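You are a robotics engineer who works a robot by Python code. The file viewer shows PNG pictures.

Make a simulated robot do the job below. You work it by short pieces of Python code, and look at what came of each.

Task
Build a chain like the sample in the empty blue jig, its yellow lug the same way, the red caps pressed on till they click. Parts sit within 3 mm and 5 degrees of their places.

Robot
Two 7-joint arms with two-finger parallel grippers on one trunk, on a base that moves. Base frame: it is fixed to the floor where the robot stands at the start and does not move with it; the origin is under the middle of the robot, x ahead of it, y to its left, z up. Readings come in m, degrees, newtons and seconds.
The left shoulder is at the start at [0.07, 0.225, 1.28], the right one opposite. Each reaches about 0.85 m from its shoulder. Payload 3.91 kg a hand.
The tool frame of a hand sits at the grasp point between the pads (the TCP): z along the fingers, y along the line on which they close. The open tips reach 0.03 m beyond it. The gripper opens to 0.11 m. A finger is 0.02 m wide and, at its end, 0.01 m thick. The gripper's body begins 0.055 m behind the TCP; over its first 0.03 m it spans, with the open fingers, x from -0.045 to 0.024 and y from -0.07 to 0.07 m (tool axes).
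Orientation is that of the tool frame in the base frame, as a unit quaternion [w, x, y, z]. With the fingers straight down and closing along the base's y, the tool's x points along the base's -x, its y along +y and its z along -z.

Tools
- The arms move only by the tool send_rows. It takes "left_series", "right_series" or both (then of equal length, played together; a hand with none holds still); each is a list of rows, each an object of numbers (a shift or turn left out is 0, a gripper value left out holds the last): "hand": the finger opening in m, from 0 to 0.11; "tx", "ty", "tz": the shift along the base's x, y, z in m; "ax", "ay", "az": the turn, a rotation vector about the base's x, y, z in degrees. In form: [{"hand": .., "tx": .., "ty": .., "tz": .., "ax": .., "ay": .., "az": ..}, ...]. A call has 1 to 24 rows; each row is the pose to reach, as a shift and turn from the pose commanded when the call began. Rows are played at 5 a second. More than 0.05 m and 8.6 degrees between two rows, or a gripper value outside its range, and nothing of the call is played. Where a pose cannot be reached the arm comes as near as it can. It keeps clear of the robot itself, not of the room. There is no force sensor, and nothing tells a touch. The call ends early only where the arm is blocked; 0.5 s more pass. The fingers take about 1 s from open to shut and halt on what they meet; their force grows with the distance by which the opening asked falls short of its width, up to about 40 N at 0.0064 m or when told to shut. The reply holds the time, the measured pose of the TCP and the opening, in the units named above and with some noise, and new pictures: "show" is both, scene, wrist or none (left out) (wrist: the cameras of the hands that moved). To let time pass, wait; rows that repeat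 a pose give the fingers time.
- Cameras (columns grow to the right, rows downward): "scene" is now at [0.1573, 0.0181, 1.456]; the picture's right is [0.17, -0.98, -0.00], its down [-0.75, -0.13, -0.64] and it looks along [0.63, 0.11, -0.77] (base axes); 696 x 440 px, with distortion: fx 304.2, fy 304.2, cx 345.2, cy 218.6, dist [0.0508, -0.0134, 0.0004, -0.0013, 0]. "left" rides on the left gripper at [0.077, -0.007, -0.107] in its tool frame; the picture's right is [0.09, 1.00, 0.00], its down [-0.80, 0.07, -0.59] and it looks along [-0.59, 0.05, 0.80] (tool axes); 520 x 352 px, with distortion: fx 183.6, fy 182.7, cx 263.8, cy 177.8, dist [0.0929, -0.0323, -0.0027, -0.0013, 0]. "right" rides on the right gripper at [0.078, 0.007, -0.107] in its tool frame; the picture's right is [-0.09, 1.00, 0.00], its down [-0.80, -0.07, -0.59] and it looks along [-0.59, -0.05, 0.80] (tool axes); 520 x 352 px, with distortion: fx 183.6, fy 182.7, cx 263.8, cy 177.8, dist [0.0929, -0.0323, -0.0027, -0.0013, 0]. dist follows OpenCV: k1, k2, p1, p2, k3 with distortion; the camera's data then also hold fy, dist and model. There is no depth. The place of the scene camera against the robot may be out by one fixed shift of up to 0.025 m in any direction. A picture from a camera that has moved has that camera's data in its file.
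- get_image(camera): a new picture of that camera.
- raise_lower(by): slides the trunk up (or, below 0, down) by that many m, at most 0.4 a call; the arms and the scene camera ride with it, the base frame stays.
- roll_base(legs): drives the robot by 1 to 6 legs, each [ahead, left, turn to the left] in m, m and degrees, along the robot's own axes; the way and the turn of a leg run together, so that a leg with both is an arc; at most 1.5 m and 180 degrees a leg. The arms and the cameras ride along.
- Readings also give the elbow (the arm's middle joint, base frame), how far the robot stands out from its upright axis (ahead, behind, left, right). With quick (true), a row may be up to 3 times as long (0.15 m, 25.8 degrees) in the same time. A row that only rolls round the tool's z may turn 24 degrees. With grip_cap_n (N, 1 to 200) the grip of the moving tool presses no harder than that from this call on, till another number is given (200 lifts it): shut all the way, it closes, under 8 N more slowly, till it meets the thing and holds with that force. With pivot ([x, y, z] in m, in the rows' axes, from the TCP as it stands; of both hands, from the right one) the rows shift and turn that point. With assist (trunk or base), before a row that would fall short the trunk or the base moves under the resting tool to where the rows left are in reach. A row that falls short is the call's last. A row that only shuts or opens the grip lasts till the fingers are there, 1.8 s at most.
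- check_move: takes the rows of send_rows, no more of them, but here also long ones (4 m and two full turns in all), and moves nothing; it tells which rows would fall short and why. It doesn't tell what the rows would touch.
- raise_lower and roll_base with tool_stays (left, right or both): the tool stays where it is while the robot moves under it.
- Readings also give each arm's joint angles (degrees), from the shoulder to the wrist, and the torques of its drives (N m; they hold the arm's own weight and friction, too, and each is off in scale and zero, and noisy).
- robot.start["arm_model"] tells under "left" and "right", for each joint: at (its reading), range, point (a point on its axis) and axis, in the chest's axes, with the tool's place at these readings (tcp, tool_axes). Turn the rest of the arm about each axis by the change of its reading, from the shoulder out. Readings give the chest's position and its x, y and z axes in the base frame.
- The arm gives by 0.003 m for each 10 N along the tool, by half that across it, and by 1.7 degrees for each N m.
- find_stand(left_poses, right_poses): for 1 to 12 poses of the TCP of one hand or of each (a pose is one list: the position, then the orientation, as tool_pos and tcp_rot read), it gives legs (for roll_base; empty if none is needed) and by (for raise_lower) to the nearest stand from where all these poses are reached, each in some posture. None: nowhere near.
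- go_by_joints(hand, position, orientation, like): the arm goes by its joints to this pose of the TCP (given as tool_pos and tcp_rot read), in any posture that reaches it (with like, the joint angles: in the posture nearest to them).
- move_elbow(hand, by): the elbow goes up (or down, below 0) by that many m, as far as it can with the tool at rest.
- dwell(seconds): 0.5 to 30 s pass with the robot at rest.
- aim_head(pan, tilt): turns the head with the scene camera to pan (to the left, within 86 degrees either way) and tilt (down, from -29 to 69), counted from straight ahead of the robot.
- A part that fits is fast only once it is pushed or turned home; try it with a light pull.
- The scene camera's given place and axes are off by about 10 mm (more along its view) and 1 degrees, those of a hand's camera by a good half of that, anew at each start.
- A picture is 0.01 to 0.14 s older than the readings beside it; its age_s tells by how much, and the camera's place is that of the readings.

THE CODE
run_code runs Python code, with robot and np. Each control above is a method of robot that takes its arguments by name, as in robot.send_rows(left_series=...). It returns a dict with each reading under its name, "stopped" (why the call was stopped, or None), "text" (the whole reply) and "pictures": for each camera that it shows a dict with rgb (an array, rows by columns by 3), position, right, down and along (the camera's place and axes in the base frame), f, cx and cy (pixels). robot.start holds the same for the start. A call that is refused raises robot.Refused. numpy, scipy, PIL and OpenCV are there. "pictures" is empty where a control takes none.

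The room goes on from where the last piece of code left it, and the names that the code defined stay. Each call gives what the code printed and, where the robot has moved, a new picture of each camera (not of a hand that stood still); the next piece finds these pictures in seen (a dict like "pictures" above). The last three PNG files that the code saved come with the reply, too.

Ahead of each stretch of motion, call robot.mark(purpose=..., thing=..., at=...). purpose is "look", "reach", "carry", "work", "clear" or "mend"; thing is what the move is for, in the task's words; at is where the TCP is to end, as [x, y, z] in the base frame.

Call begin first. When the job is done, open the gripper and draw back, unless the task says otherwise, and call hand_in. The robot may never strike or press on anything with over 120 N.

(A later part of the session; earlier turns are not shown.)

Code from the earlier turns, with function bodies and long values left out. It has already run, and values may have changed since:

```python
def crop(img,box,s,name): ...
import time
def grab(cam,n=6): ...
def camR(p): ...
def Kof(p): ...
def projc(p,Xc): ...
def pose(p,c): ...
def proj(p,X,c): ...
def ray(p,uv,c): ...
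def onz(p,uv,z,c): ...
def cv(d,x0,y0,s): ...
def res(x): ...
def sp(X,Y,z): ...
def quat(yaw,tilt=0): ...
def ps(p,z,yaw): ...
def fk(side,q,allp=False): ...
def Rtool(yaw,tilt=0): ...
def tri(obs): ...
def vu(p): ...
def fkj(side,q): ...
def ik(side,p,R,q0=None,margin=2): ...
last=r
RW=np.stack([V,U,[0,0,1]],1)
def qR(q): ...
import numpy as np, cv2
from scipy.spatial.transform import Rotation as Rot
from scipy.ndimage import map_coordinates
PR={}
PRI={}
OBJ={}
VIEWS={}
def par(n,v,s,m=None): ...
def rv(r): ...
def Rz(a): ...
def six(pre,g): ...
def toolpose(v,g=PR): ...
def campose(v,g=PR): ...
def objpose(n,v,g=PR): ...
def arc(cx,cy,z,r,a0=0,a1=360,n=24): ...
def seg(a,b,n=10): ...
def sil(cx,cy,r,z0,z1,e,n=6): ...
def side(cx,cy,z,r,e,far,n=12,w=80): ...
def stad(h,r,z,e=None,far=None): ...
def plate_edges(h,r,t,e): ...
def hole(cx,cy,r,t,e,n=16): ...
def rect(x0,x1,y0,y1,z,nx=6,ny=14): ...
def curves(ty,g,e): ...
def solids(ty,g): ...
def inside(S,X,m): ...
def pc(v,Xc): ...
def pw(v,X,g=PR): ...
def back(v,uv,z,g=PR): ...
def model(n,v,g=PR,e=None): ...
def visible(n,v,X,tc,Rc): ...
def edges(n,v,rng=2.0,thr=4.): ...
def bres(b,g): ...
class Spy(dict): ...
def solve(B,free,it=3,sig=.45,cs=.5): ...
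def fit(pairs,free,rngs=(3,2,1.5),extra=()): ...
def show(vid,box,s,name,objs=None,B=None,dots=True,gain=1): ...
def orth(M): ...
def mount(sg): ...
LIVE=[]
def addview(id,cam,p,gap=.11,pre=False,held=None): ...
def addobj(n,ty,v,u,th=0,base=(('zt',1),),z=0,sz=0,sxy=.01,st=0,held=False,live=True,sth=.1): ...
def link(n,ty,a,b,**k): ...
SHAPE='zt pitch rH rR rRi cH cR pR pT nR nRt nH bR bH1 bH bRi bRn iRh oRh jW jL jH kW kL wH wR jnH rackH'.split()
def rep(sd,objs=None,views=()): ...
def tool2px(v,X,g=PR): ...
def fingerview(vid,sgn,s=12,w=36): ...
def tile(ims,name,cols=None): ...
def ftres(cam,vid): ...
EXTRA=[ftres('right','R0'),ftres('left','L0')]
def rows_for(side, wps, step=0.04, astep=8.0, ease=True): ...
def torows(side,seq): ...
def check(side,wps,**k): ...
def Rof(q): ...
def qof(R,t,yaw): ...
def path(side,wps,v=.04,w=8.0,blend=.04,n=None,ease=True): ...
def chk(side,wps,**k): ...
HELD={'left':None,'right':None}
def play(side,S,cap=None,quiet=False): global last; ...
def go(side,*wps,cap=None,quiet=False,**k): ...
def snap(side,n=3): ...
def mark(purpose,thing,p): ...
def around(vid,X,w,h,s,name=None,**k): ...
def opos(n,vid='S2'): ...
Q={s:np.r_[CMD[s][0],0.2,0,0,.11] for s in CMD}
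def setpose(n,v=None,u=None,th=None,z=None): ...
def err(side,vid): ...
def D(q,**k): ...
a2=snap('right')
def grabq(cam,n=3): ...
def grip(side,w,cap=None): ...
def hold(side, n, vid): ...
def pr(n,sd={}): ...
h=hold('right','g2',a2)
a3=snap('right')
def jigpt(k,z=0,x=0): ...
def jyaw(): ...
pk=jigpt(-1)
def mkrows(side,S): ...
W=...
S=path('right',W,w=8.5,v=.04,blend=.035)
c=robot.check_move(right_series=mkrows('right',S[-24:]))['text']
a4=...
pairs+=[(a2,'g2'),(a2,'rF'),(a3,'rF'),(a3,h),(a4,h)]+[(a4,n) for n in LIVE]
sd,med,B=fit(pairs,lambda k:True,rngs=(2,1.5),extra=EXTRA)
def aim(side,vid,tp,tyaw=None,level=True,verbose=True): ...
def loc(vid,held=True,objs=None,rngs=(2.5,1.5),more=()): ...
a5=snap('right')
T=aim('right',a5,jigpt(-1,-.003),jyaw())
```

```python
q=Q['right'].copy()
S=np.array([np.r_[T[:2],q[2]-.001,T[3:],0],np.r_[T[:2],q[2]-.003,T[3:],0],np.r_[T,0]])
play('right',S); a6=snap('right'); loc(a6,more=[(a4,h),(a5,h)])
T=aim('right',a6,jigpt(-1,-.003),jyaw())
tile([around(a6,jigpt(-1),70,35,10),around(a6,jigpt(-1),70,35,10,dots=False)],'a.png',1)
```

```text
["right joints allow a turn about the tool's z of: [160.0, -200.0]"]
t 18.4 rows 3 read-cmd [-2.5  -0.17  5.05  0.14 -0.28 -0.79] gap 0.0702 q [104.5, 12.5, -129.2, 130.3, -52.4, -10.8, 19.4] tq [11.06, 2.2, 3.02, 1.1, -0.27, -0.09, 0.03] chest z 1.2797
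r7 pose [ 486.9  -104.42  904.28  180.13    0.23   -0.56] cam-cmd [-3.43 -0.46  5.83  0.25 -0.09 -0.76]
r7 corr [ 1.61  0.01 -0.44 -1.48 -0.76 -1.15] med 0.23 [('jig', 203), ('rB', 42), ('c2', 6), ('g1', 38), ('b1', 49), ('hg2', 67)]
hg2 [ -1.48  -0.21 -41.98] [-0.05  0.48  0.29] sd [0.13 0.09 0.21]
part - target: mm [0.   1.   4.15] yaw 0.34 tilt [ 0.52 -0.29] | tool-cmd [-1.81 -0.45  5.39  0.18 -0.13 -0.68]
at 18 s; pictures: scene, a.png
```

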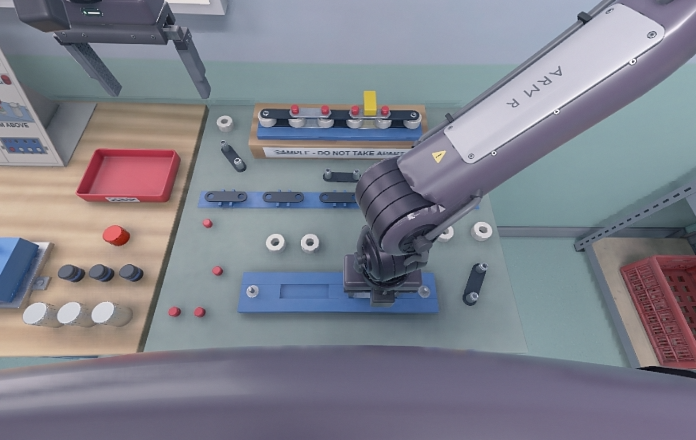

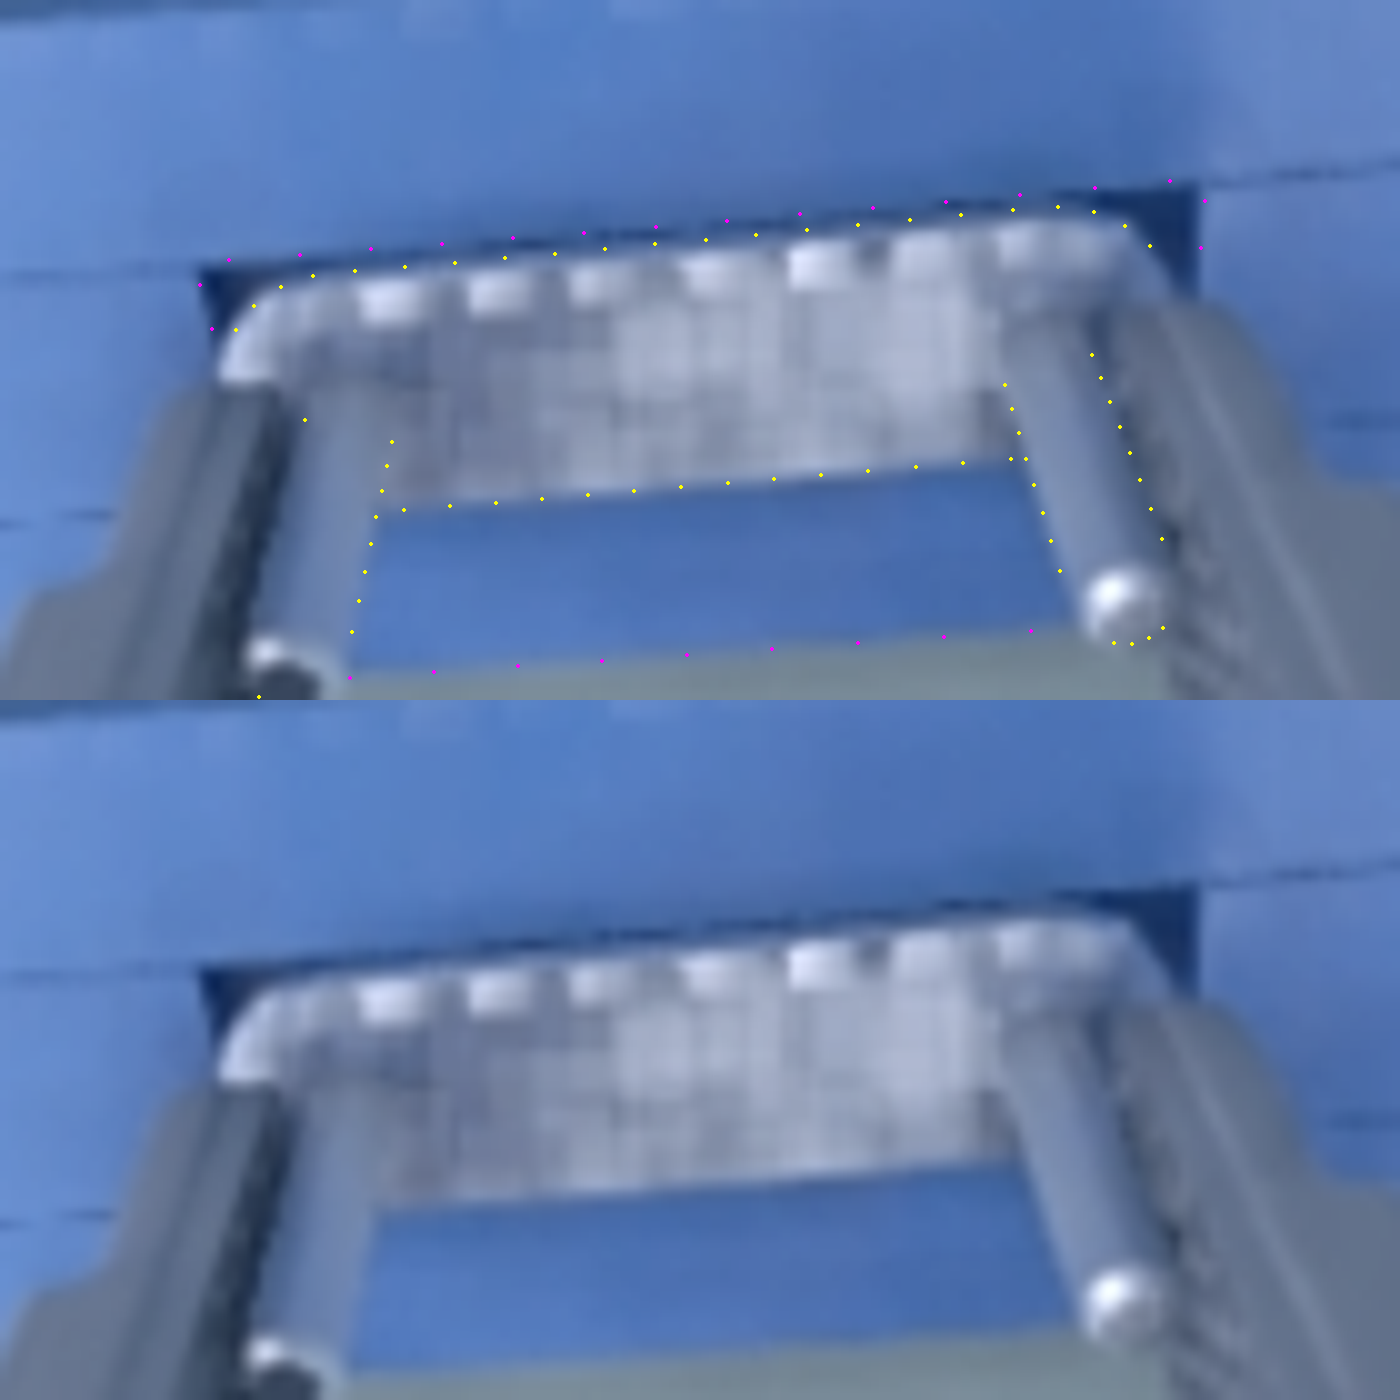

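```python
def wrench(side,r0,r1,pt=None):
    q=np.array(r1[side+'_joint angles']); T_,A,Jm,_=fkj(side,q); dt=-(np.array(r1[side+'_joint torques'])-np.array(r0[side+'_joint torques']))
    w=np.array([.4,.3,.3,.2,.05,.05,.05]); F=np.linalg.lstsq(Jm.T/w[:,None],dt/w,rcond=None)[0]; Cm=RW.T@np.array(r1['chest axes']).T
    return Cm@F[:3],Cm@F[3:],Jm.T@F-dt
r0={'right_joint torques':[13.3, 2.27, 5.01, 1.62, 0.03, -0.13, -0.01]}
print(wrench('right',r0,last))
pairs+=[(a5,n) for n in LIVE]+[(a6,n) for n in LIVE]+[(a5,h),(a6,h)]
B=[b for b in (edges(n,VIEWS[v],1.5) for v,n in pairs if v in(a4,a5,a6)) if b]
for b in B:
    r=bres(b,PR); print(b['v']['id'],b['n'],[(int(c),round(float(np.median(r[b['cid']==c])),2)) for c in np.unique(b['cid'])])
tile([around(a6,jigpt(-1)+[0,.04,0],22,22,24,dots=False),around(a6,jigpt(-1)-[0,.04,0],22,22,24,dots=False)],'a.png')
```

```text
(array([-0.1901,  0.6559,  9.6789]), array([0.1033, 0.0101, 0.0435]), array([-0.4659,  0.2123,  0.2268, -0.0109, -0.009 , -0.0027, -0.0031]))
r5 hg2 [(0, -0.27), (1, -0.07), (2, 0.04), (3, 0.09), (4, -0.03), (5, -0.09), (6, 0.08)]
r5 jig [(0, 0.21), (1, 0.09), (2, -0.14), (3, 0.21), (4, 0.14), (5, 0.06), (6, -0.09), (7, 0.17), (9, -0.25), (10, -0.21), (11, 0.03), (12, -0.28), (13, -0.03), (14, 0.16), (15, -0.06), (16, -0.31), (17, -0.24)]
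r5 rA [(1, 0.19)]
r5 rB [(0, 0.03), (1, 0.17)]
r5 c2 [(0, -0.17), (1, -0.03), (3, 0.42)]
r5 g1 [(0, 0.21), (1, -0.04), (2, -0.1), (3, 0.2)]
r5 b1 [(0, 0.42), (1, 0.16), (2, -0.3), (3, 0.75), (4, 0.91)]
r6 jig [(0, 0.11), (1, 0.07), (2, -0.15), (3, 0.28), (4, 0.12), (5, 0.02), (6, -0.18), (7, 0.15), (9, -0.15), (10, -0.57), (11, -0.21), (12, -0.31), (13, -0.05), (14, 0.16), (15, -0.05), (16, -0.32), (17, -0.23)]
r6 rB [(0, 0.03), (1, 0.17)]
r6 c2 [(1, -0.09), (3, 0.32)]
r6 g1 [(0, 0.21), (1, 0.14), (2, -0.21), (3, 0.28)]
r6 b1 [(0, 0.48), (1, -0.12), (2, -0.25), (3, 0.71), (4, 0.89)]
r7 jig [(0, 0.23), (1, 0.03), (2, -0.22), (3, 0.35), (4, 0.11), (5, -0.01), (6, -0.36), (7, 0.14), (9, -0.21), (10, -0.36), (11, -0.1), (12, -0.31), (13, -0.05), (14, 0.19), (15, -0.04), (16, -0.29), (17, -0.17)]
r7 rB [(0, 0.04), (1, 0.2)]
r7 c2 [(1, -0.09), (3, 0.51)]
r7 g1 [(0, 0.28), (1, 0.11), (2, -0.29), (3, 0.41)]
r7 b1 [(0, 0.46), (1, -0.01), (2, -0.24), (3, 0.94), (4, 1.0)]
r6 hg2 [(0, -0.17), (1, -0.07), (2, -0.02), (3, -0.44), (4, -0.21), (5, -0.01), (6, 0.07)]
r7 hg2 [(0, -0.07), (1, -0.03), (2, 0.14), (3, -0.5), (4, -0.15), (5, -0.01), (6, 0.25)]
at 18 s; pictures: none, as the robot has not moved
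```

```python
tile([around(a6,jigpt(-1)+[0,.04,0],22,22,20,dots=False),around(a6,jigpt(-1)-[0,.04,0],22,22,20,dots=False)],'a.png')
around(a6,jigpt(1),75,30,12,'b.png',dots=False)
def profile(vid,X,rgbmean=True):
    v=VIEWS[vid]; sh=X.shape[:-1]; p=pw(v,X.reshape(-1,3)); I=np.stack([map_coordinates(v['img'][...,c],[p[:,1],p[:,0]],order=3,prefilter=False,mode='nearest') for c in range(3)],-1).reshape(sh+(3,)); return I
zs=np.arange(.003,-.007,-.0005)
for vid in (a4,a5,a6):
    X=np.array([[jigpt(k,z,-PR['kW']) for k in np.linspace(.6,1.5,30)] for z in zs]); print(vid,'near wall',profile(vid,X).mean((1,2)).round())
    X=np.array([[jigpt(1+PR['kL']/PR['pitch'],z,x) for x in np.linspace(-.008,.008,12)] for z in zs]); print(vid,'end wall ',profile(vid,X).mean((1,2)).round())
print(zs*1e3)
PRI[h+'.2']=(PR[h+'.2'],.003)
sd,med,_=fit([(x,h) for x in (a3,a4,a5,a6)],lambda k:k.startswith(h+'.'),rngs=(1.5,1.5)); pr(h,sd)
```

```text
r5 near wall [183. 183. 182. 179. 173. 163. 151. 138. 125. 116. 111. 111. 116. 124. 133. 142. 149. 154. 157. 158.]
r5 end wall  [189. 190. 191. 190. 182. 163. 134. 101.  74.  60.  64.  80. 101. 119. 131. 138. 142. 145. 148. 152.]
r6 near wall [173. 173. 173. 169. 163. 153. 141. 127. 115. 106. 103. 104. 111. 119. 129. 137. 142. 146. 148. 149.]
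r6 end wall  [177. 178. 179. 178. 172. 153. 123.  90.  65.  55.  59.  74.  92. 109. 121. 127. 131. 135. 139. 143.]
r7 near wall [180. 180. 179. 176. 169. 158. 145. 131. 118. 109. 106. 108. 115. 124. 134. 142. 148. 151. 153. 154.]
r7 end wall  [183. 184. 185. 185. 179. 160. 128.  93.  67.  55.  59.  74.  95. 114. 126. 132. 136. 140. 144. 148.]
[ 3.   2.5  2.   1.5  1.   0.5  0.  -0.5 -1.  -1.5 -2.  -2.5 -3.  -3.5 -4.  -4.5 -5.  -5.5 -6.  -6.5]
hg2 [ -1.44  -0.11 -41.89] [0.   0.56 0.14] sd [0.1  0.07 0.18]
at 18 s; pictures: a.png, b.png
```

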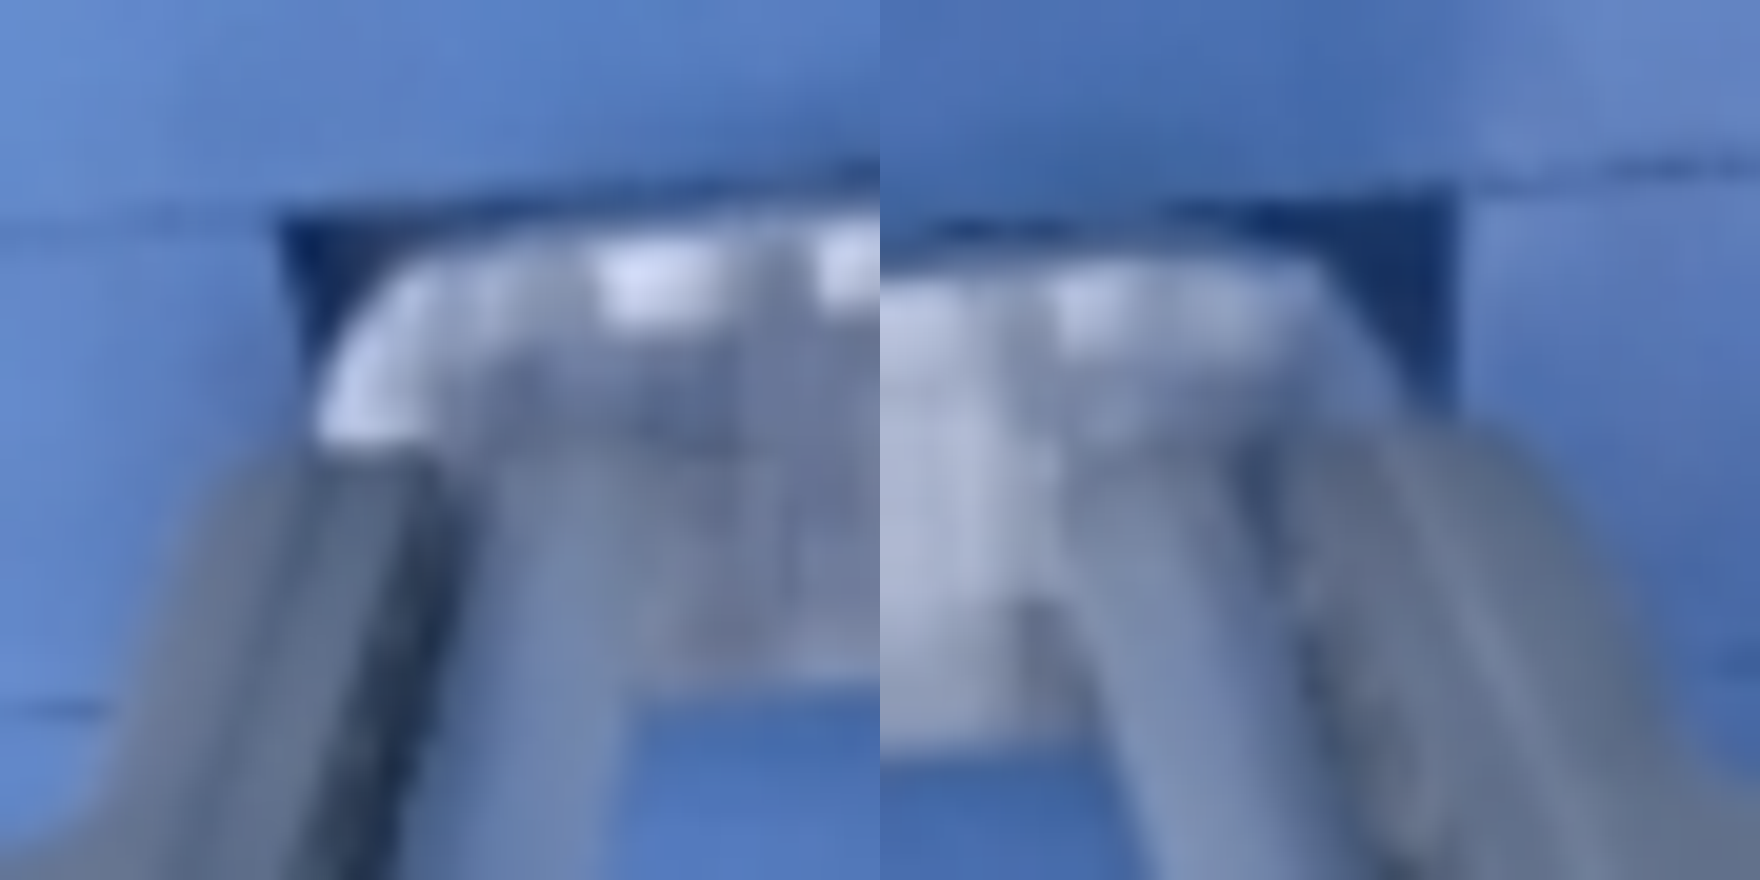

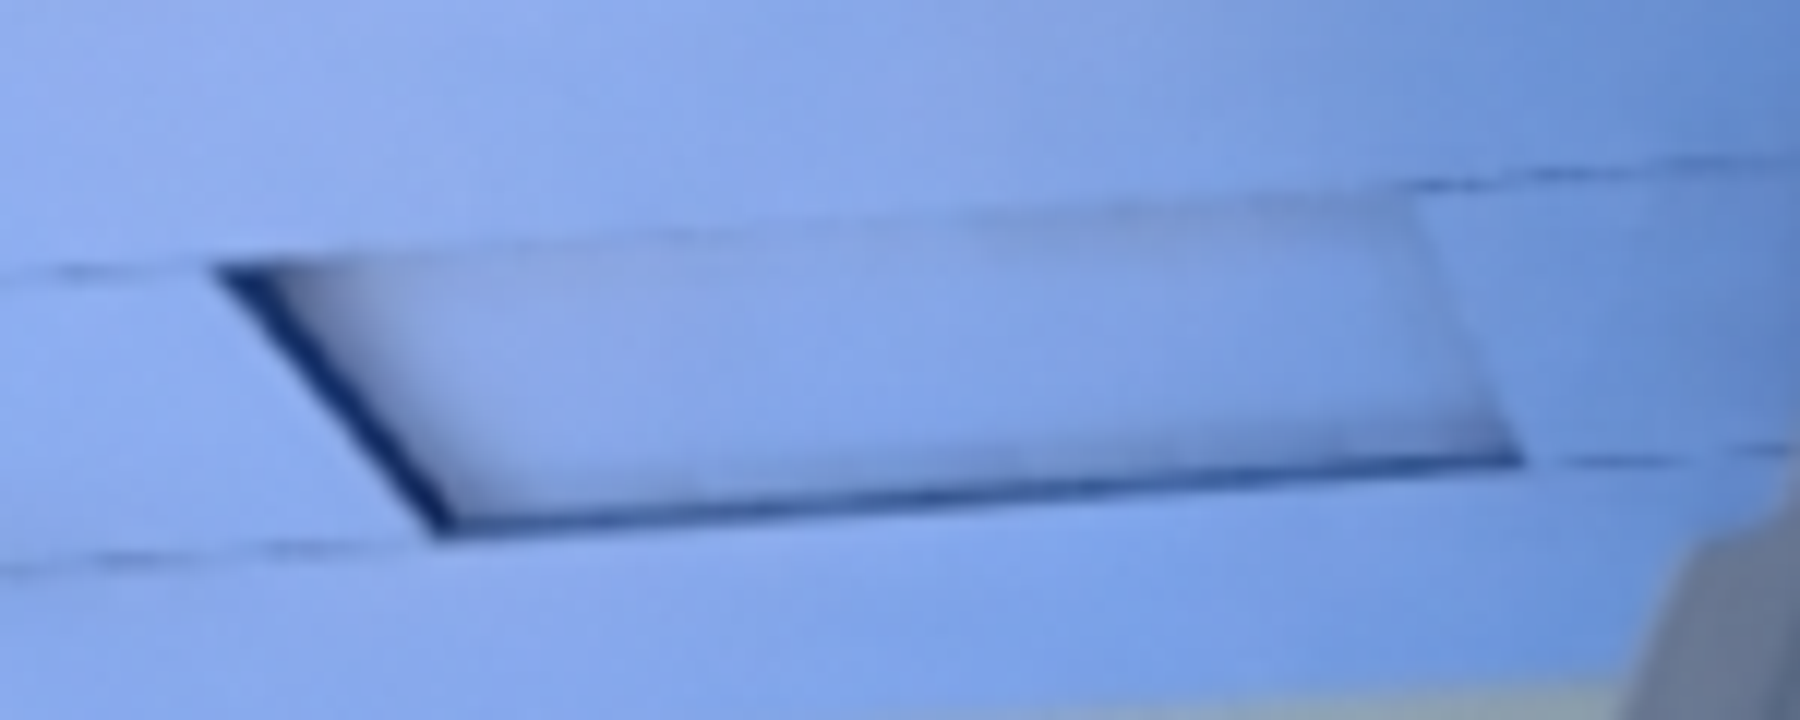

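```python
mark('carry','the grey pin link, into the right pocket',jigpt(-1,.039))
q=Q['right'].copy(); print(q)
def rel(side,*ds):
    q=Q[side]; return np.array([q+np.r_[np.array(d[:3])*1e-3,list(d[3:])+[0]*(7-len(d))] for d in ds])
r0=last
play('right',rel('right',(0,-.3,3.5),(.2,-1.4,3.5),(.2,-1.4,2),(.2,-1.4,0.5)))
print(wrench('right',{'right_joint torques':[13.3, 2.27, 5.01, 1.62, 0.03, -0.13, -0.01]},last)[:2])
a7=snap('right'); loc(a7,more=[(a4,h),(a5,h)])
T=aim('right',a7,jigpt(-1,-.003),jyaw())
tile([around(a7,jigpt(-1),70,35,10),around(a7,jigpt(-1),70,35,10,dots=False)],'a.png',1)
```

```text
[  0.4903  -0.104    0.8984 179.8884   0.3212   0.2074   0.    ]
["right joints allow a turn about the tool's z of: [160.0, -200.0]"]
t 19.4 rows 4 read-cmd [-3.33  0.76  3.85  0.03 -0.05  0.11] gap 0.0702 q [104.2, 11.9, -129.3, 129.8, -52.9, -10.5, 19.8] tq [12.92, 1.82, 4.42, 1.62, -0.31, 0.01, 0.05] chest z 1.2792
(array([ 0.7354, -1.1915,  1.8325]), array([0.7112, 0.1647, 0.0586]))
r8 pose [ 487.38 -104.33  900.67  180.07    0.38    0.39] cam-cmd [-3.15  1.03  1.72  0.18  0.06  0.19]
r8 corr [ 1.63 -1.11  0.52  0.2  -0.65 -1.41] med 0.24 [('jig', 208), ('rB', 42), ('g1', 38), ('b1', 50), ('hg2', 69)]
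hg2 [ -1.44  -0.23 -42.09] [-0.06  0.57  0.35] sd [0.14 0.09 0.24]
part - target: mm [ 0.33 -0.64  1.37] yaw 0.32 tilt [-0.32 -0.23] | tool-cmd [-1.53 -0.08  2.24  0.1   0.02  0.18]
at 19 s; pictures: scene, a.png
```

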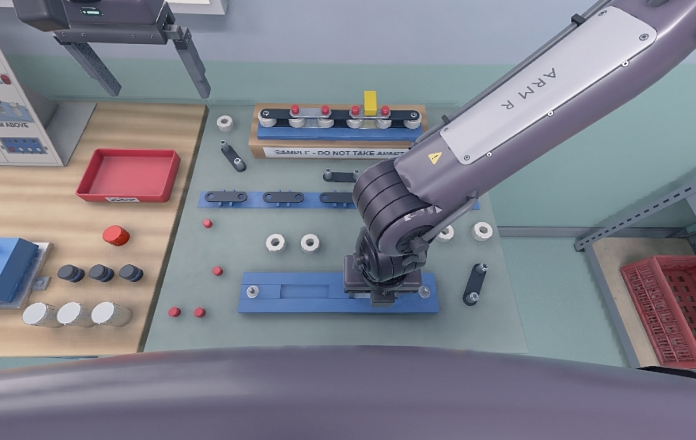

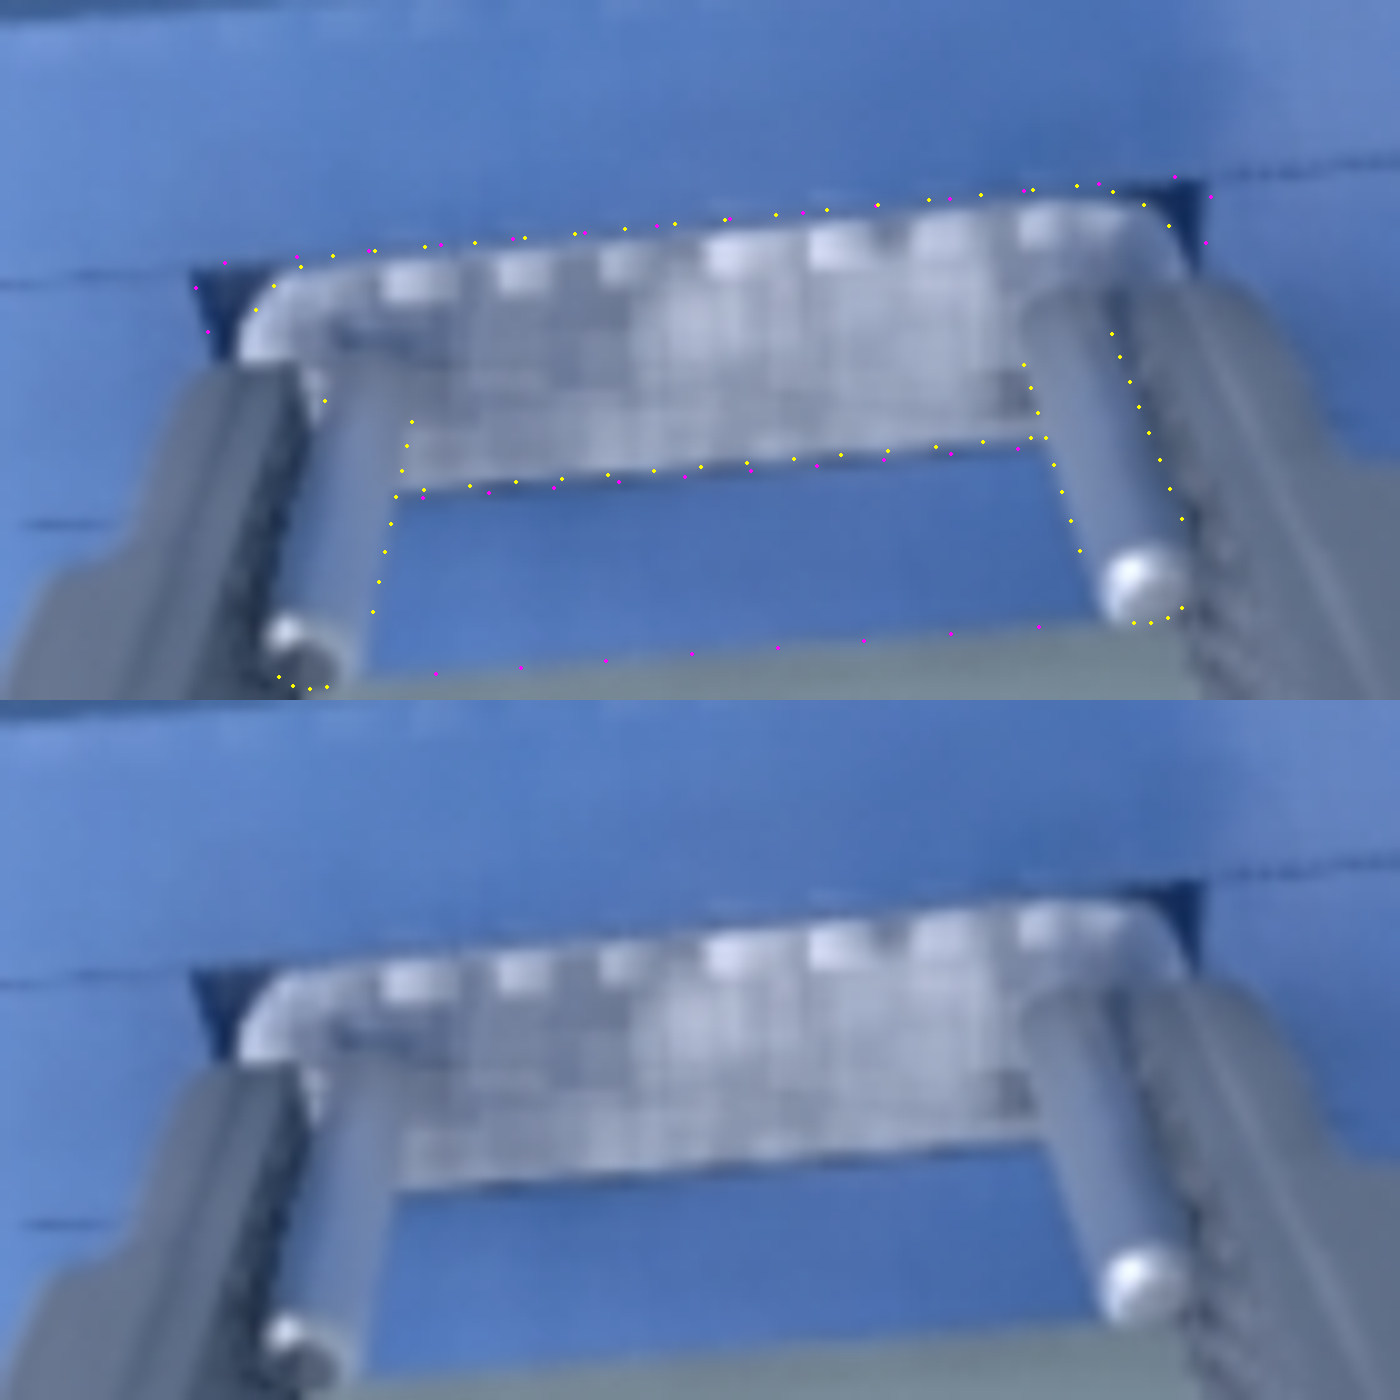

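```python
def unhold(side,vid,new,base,z=0,**k):
    h=HELD[side]; R,t=objpose(h,VIEWS[vid]); th=np.arctan2(R[1,0],R[0,0]); th=(th+np.pi/2)%np.pi-np.pi/2
    addobj(new,OBJ[h]['type'],t[0],t[1],0 if OBJ[h]['type'] in('roller','cap') else th,base=base,z=z,sxy=.002,**k); HELD[side]=None
par('kD',.003,0)
JT=(('zt',1),('jH',1))
mark('clear','the grey pin link in the right pocket',Q['right'][:3]+[0,0,.045])
grip('right',.084)
unhold('right',a7,'G2',JT+(('kD',-1),))
a8=snap('right')
g1=six('g1.',PR); e=np.r_[-.0015,-.001,.0015,0,0,0]
mark('reach','the second grey pin link',(g1[0],g1[1],PR['zt']+.043))
T=np.r_[g1[0],g1[1],.942,180+np.degrees(g1[5]),0,0]-e
go('right',dict(z=.952),D(T,z=.952,v=T[0]-.012),D(T),blend=.025,v=.03)
a9=snap('right')
tile([around(a8,jigpt(-1),70,40,10),around(a9,opos('g1'),70,45,10)],'a.png',1)
```

```text
["right joints allow a turn about the tool's z of: [160.0, -200.0]"]
t 20.1 rows 1 read-cmd [-3.23  0.33  3.35  0.03  0.07  0.21] gap 0.0844 q [104.2, 11.8, -129.4, 129.7, -53.0, -10.4, 19.7] tq [12.63, 2.53, 5.24, 1.66, 0.1, -0.11, 0.05] chest z 1.2792
r9 pose [ 487.49 -104.84  900.24  180.07    0.44    0.48] cam-cmd [-3.04  0.52  1.29  0.18  0.12  0.27]
["right joints allow a turn about the tool's z of: [210.0, -140.0]"]
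t 22.2 rows 8 read-cmd [-3.02 -0.01  2.3   0.22  0.1  -0.05] gap 0.0844 q [113.9, 17.3, -131.1, 117.5, -50.5, 6.1, -32.9] tq [15.35, 2.4, 6.09, -0.78, 0.03, -0.18, 0.0] chest z 1.281
r10 pose [ 601.75 -115.08  942.75  217.07    0.25   -0.08] cam-cmd [-2.25 -1.69  2.25  0.21  0.25 -0.08]
at 22 s; pictures: scene, right, a.png
```

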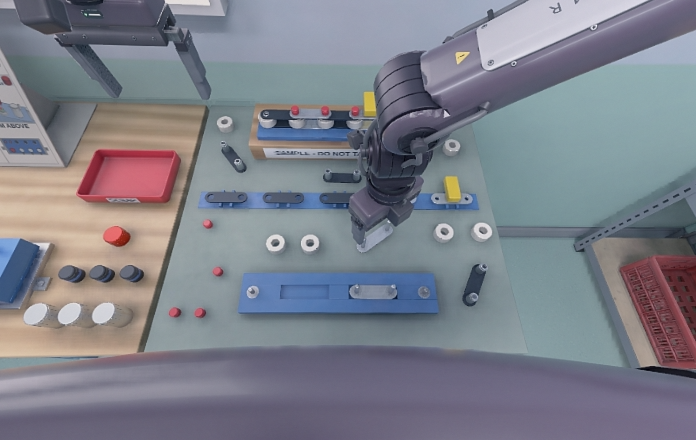

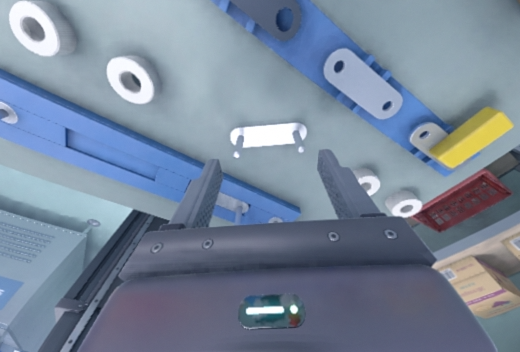

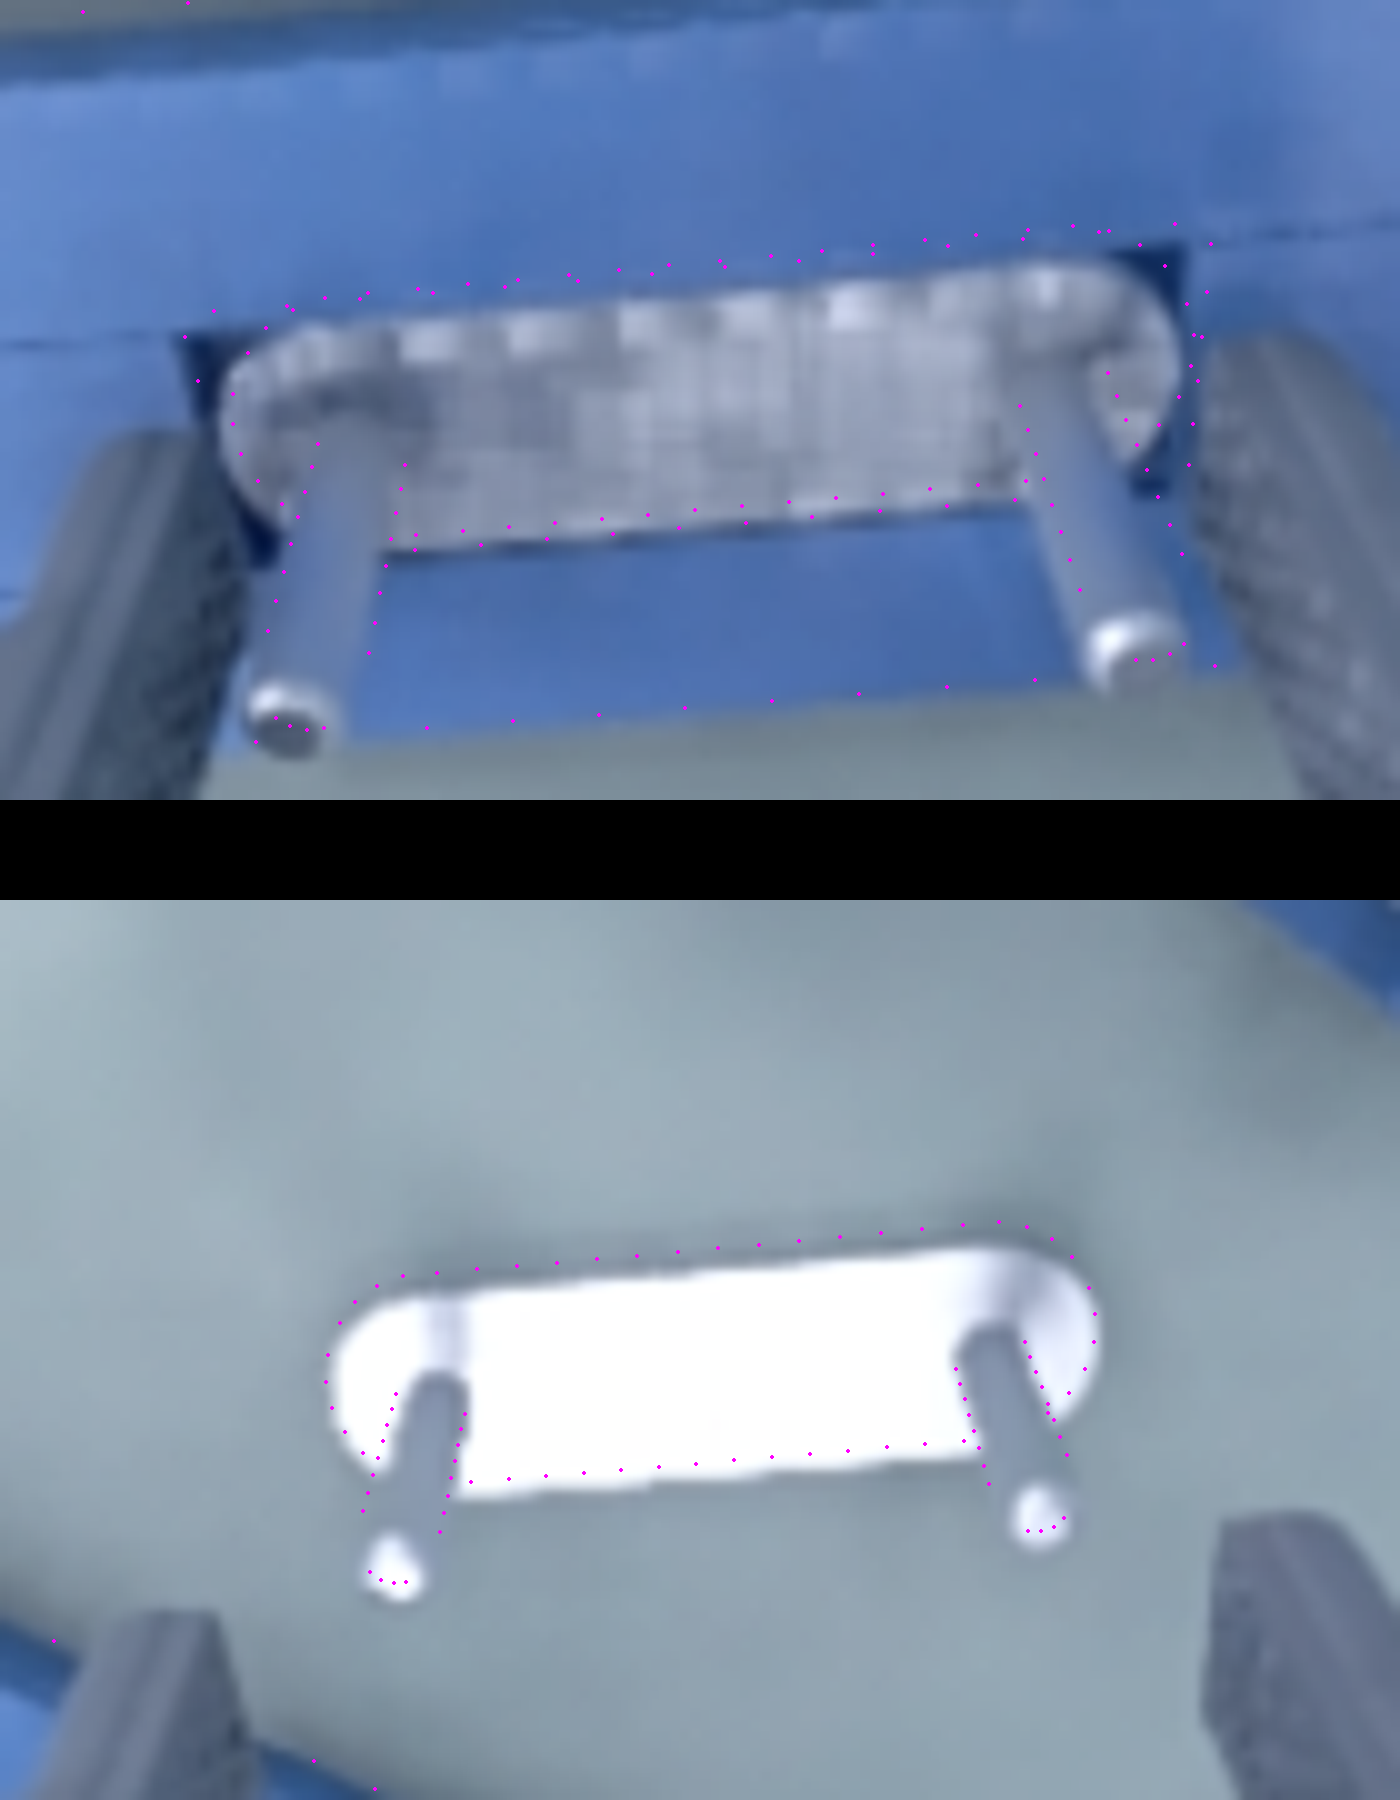

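```python
def plate_edges(h,r,t,e,zn=0):
    X,T=stad(h,r,t); N=np.stack([T[:,1],-T[:,0],0*T[:,0]],1); near=((e-X)*N).sum(1)>0
    X=X.copy(); X[near,2]=zn
    return X,T
_curves0=curves
par('gEz',.0025,.001); par('bEz',.0005,.001); par('gR',.012,.001); SHAPE+=['gEz','bEz','gR']
PR['pT']=.003; PRI['pT']=(.003,0)
def curves(ty,g,e):
    h=g['pitch']/2
    if ty=='pin':
        L=[plate_edges(h,g['gR'],g['pT'],e,g['gEz'])]
        for y in (h,-h): L+=sil(0,y,g['nR'],g['pT']+.002,g['nH']-.003,e,8)+[side(0,y,g['nH'],g['nRt'],e,True,4,50),side(0,y,g['pT'],g['nR'],e,False,4,60)]
        return L
    if ty=='bush':
        L=[plate_edges(h,g['pR'],g['pT'],e,g['bEz'])]
        for y in (h,-h): L+=sil(0,y,g['bR'],g['pT']+.002,g['bH1']-.002,e,5)+[arc(0,y,g['bH'],g['bRi'],n=10),side(0,y,g['bH'],g['bRn'],e,True,6,70)]
        return L
    if ty=='iplate': return [plate_edges(h,g['pR'],g['pT'],e,g['bEz']),hole(0,h,g['iRh'],g['pT'],e),hole(0,-h,g['iRh'],g['pT'],e)]
    if ty in('oplate','lug'): return [plate_edges(h,g['gR'],g['pT'],e,g['gEz']),hole(0,h,g['oRh'],g['pT'],e),hole(0,-h,g['oRh'],g['pT'],e)]
    return _curves0(ty,g,e)
pairs+=[(x,n) for x in (a7,a8,a9) for n in VIEWS[x]['objs']]
for x in (a8,a9): loc(x,rngs=(3,2))
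PR['bRn']=.0055; PRI['bRn']=(.0055,.0005); PR['bRi']=.0042; PRI['bRi']=(.0042,.0005)
t0=time.time()
sd,med,B=fit(pairs,lambda k:True,rngs=(1.5,1.5),extra=EXTRA); print(med,time.time()-t0); rep(sd,objs=['jig','g1','G2',h],views=VIEWS)
tile([around(a8,jigpt(-1),70,40,10),around(a9,opos('g1'),70,40,10)],'a.png',1)
show(a9,(270,0,520,190),7,'b.png')
```

```text
r9 corr [ 1.68 -1.15  0.43 -0.14 -0.76 -1.1 ] med 0.28 [('jig', 207), ('rB', 42), ('g1', 42), ('b1', 51), ('G2', 88)]
r10 corr [ 0.81  0.82  0.25  1.74 -1.96 -0.14] med 0.31 [('jig', 119), ('rA', 31), ('rB', 52), ('rC', 8), ('rD', 8), ('g1', 90), ('p3', 33), ('p4', 84), ('p5', 53), ('G2', 30)]
0.14977974798632632 10.041388750076294
zt=849.56(0.58) pitch=63.02(0.06) rH=17.26(0.09) rR=17.98(0.02) rRi=7.85(0.02) cH=10.40(0.24) cR=7.85(0.05) pR=12.29(0.03) pT=3.00(0.00) nR=3.94(0.02) nRt=3.11(0.09) nH=42.98(0.24) bR=7.42(0.04) bH1=22.00(2.00) bH=27.18(0.09) bRi=3.82(0.05) bRn=3.93(0.08) iRh=5.91(0.06) oRh=3.56(0.05) jW=35.96(0.05) jL=180.05(0.18) jH=12.66(0.08) kW=13.26(0.04) kL=44.75(0.06) wH=0.63(0.07) wR=10.93(0.03) jnH=20.01(4.00) rackH=11.33(0.10) gEz=2.61(0.11) bEz=-0.43(0.09) gR=12.42(0.03)
left [ 2.27 -2.37 -2.42 -1.18  3.99 -6.  ] [0.26 0.36 0.57 1.37 1.25 1.16]
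right [-3.34 -6.72 -7.95 -3.3  -4.3   6.42] [0.14 0.31 0.46 0.68 0.65 0.74]
scene [ 7.8   5.08  6.21 -6.03 15.64 -1.17] [0.57 0.58 0.68 0.91 1.01 1.05]
odo [np.float64(-0.39), np.float64(0.06), np.float64(0.89)]
jig [489.46 -41.45   0.  ] [0. 0. 0.] 0.22 0.19
g1 [ 601.73 -114.33    0.  ] [ 0.    0.   36.72] 0.16 0.14
G2 [ 489.43 -104.96    0.  ] [ 0.   0.  -0.2] 0.23 0.19
hg2 [ -2.67  -0.07 -41.2 ] [ 0.02  0.69 -0.16] 0.22 0.14
S0 [-2.35  0.2   1.    0.12  0.02 -0.35]
L0 [ 0.16 -0.07 -0.03 -0.3   0.58 -0.23]
R0 [ 0.65  0.58  0.26 -1.32  0.53 -0.05]
S1 [-0.79 -0.5   0.19 -0.27  0.04 -0.71]
S2 [ 0.29  0.27 -0.08  0.14  0.13  0.52]
L2 [ 0.35  0.14  0.78  0.5  -0.68  0.41]
R2 [ 0.22 -0.3   0.43  0.04 -1.27  1.72]
r1 [ 0.4  -0.24 -0.31  0.05 -0.12  0.03]
s2 [ 0.38  0.39 -0.14 -0.05 -0.07  0.49]
r3 [-0.97 -0.34  0.18  0.06 -0.2   0.48]
r4 [-0.55  0.68 -0.45  0.11 -0.04 -0.17]
r5 [-0.86  0.08  0.32 -0.7   0.04 -0.16]
r6 [ 0.15  0.4  -0.85 -1.96 -0.08 -0.36]
r7 [ 0.2   0.37 -0.41 -1.18 -0.1  -0.24]
r8 [ 0.2  -0.8   0.54  0.79 -0.09 -0.49]
r9 [ 0.21 -0.75  0.43  0.47  0.24 -0.37]
r10 [-0.52  0.61 -0.01  1.87  0.15  0.39]
at 22 s; pictures: a.png, b.png
```

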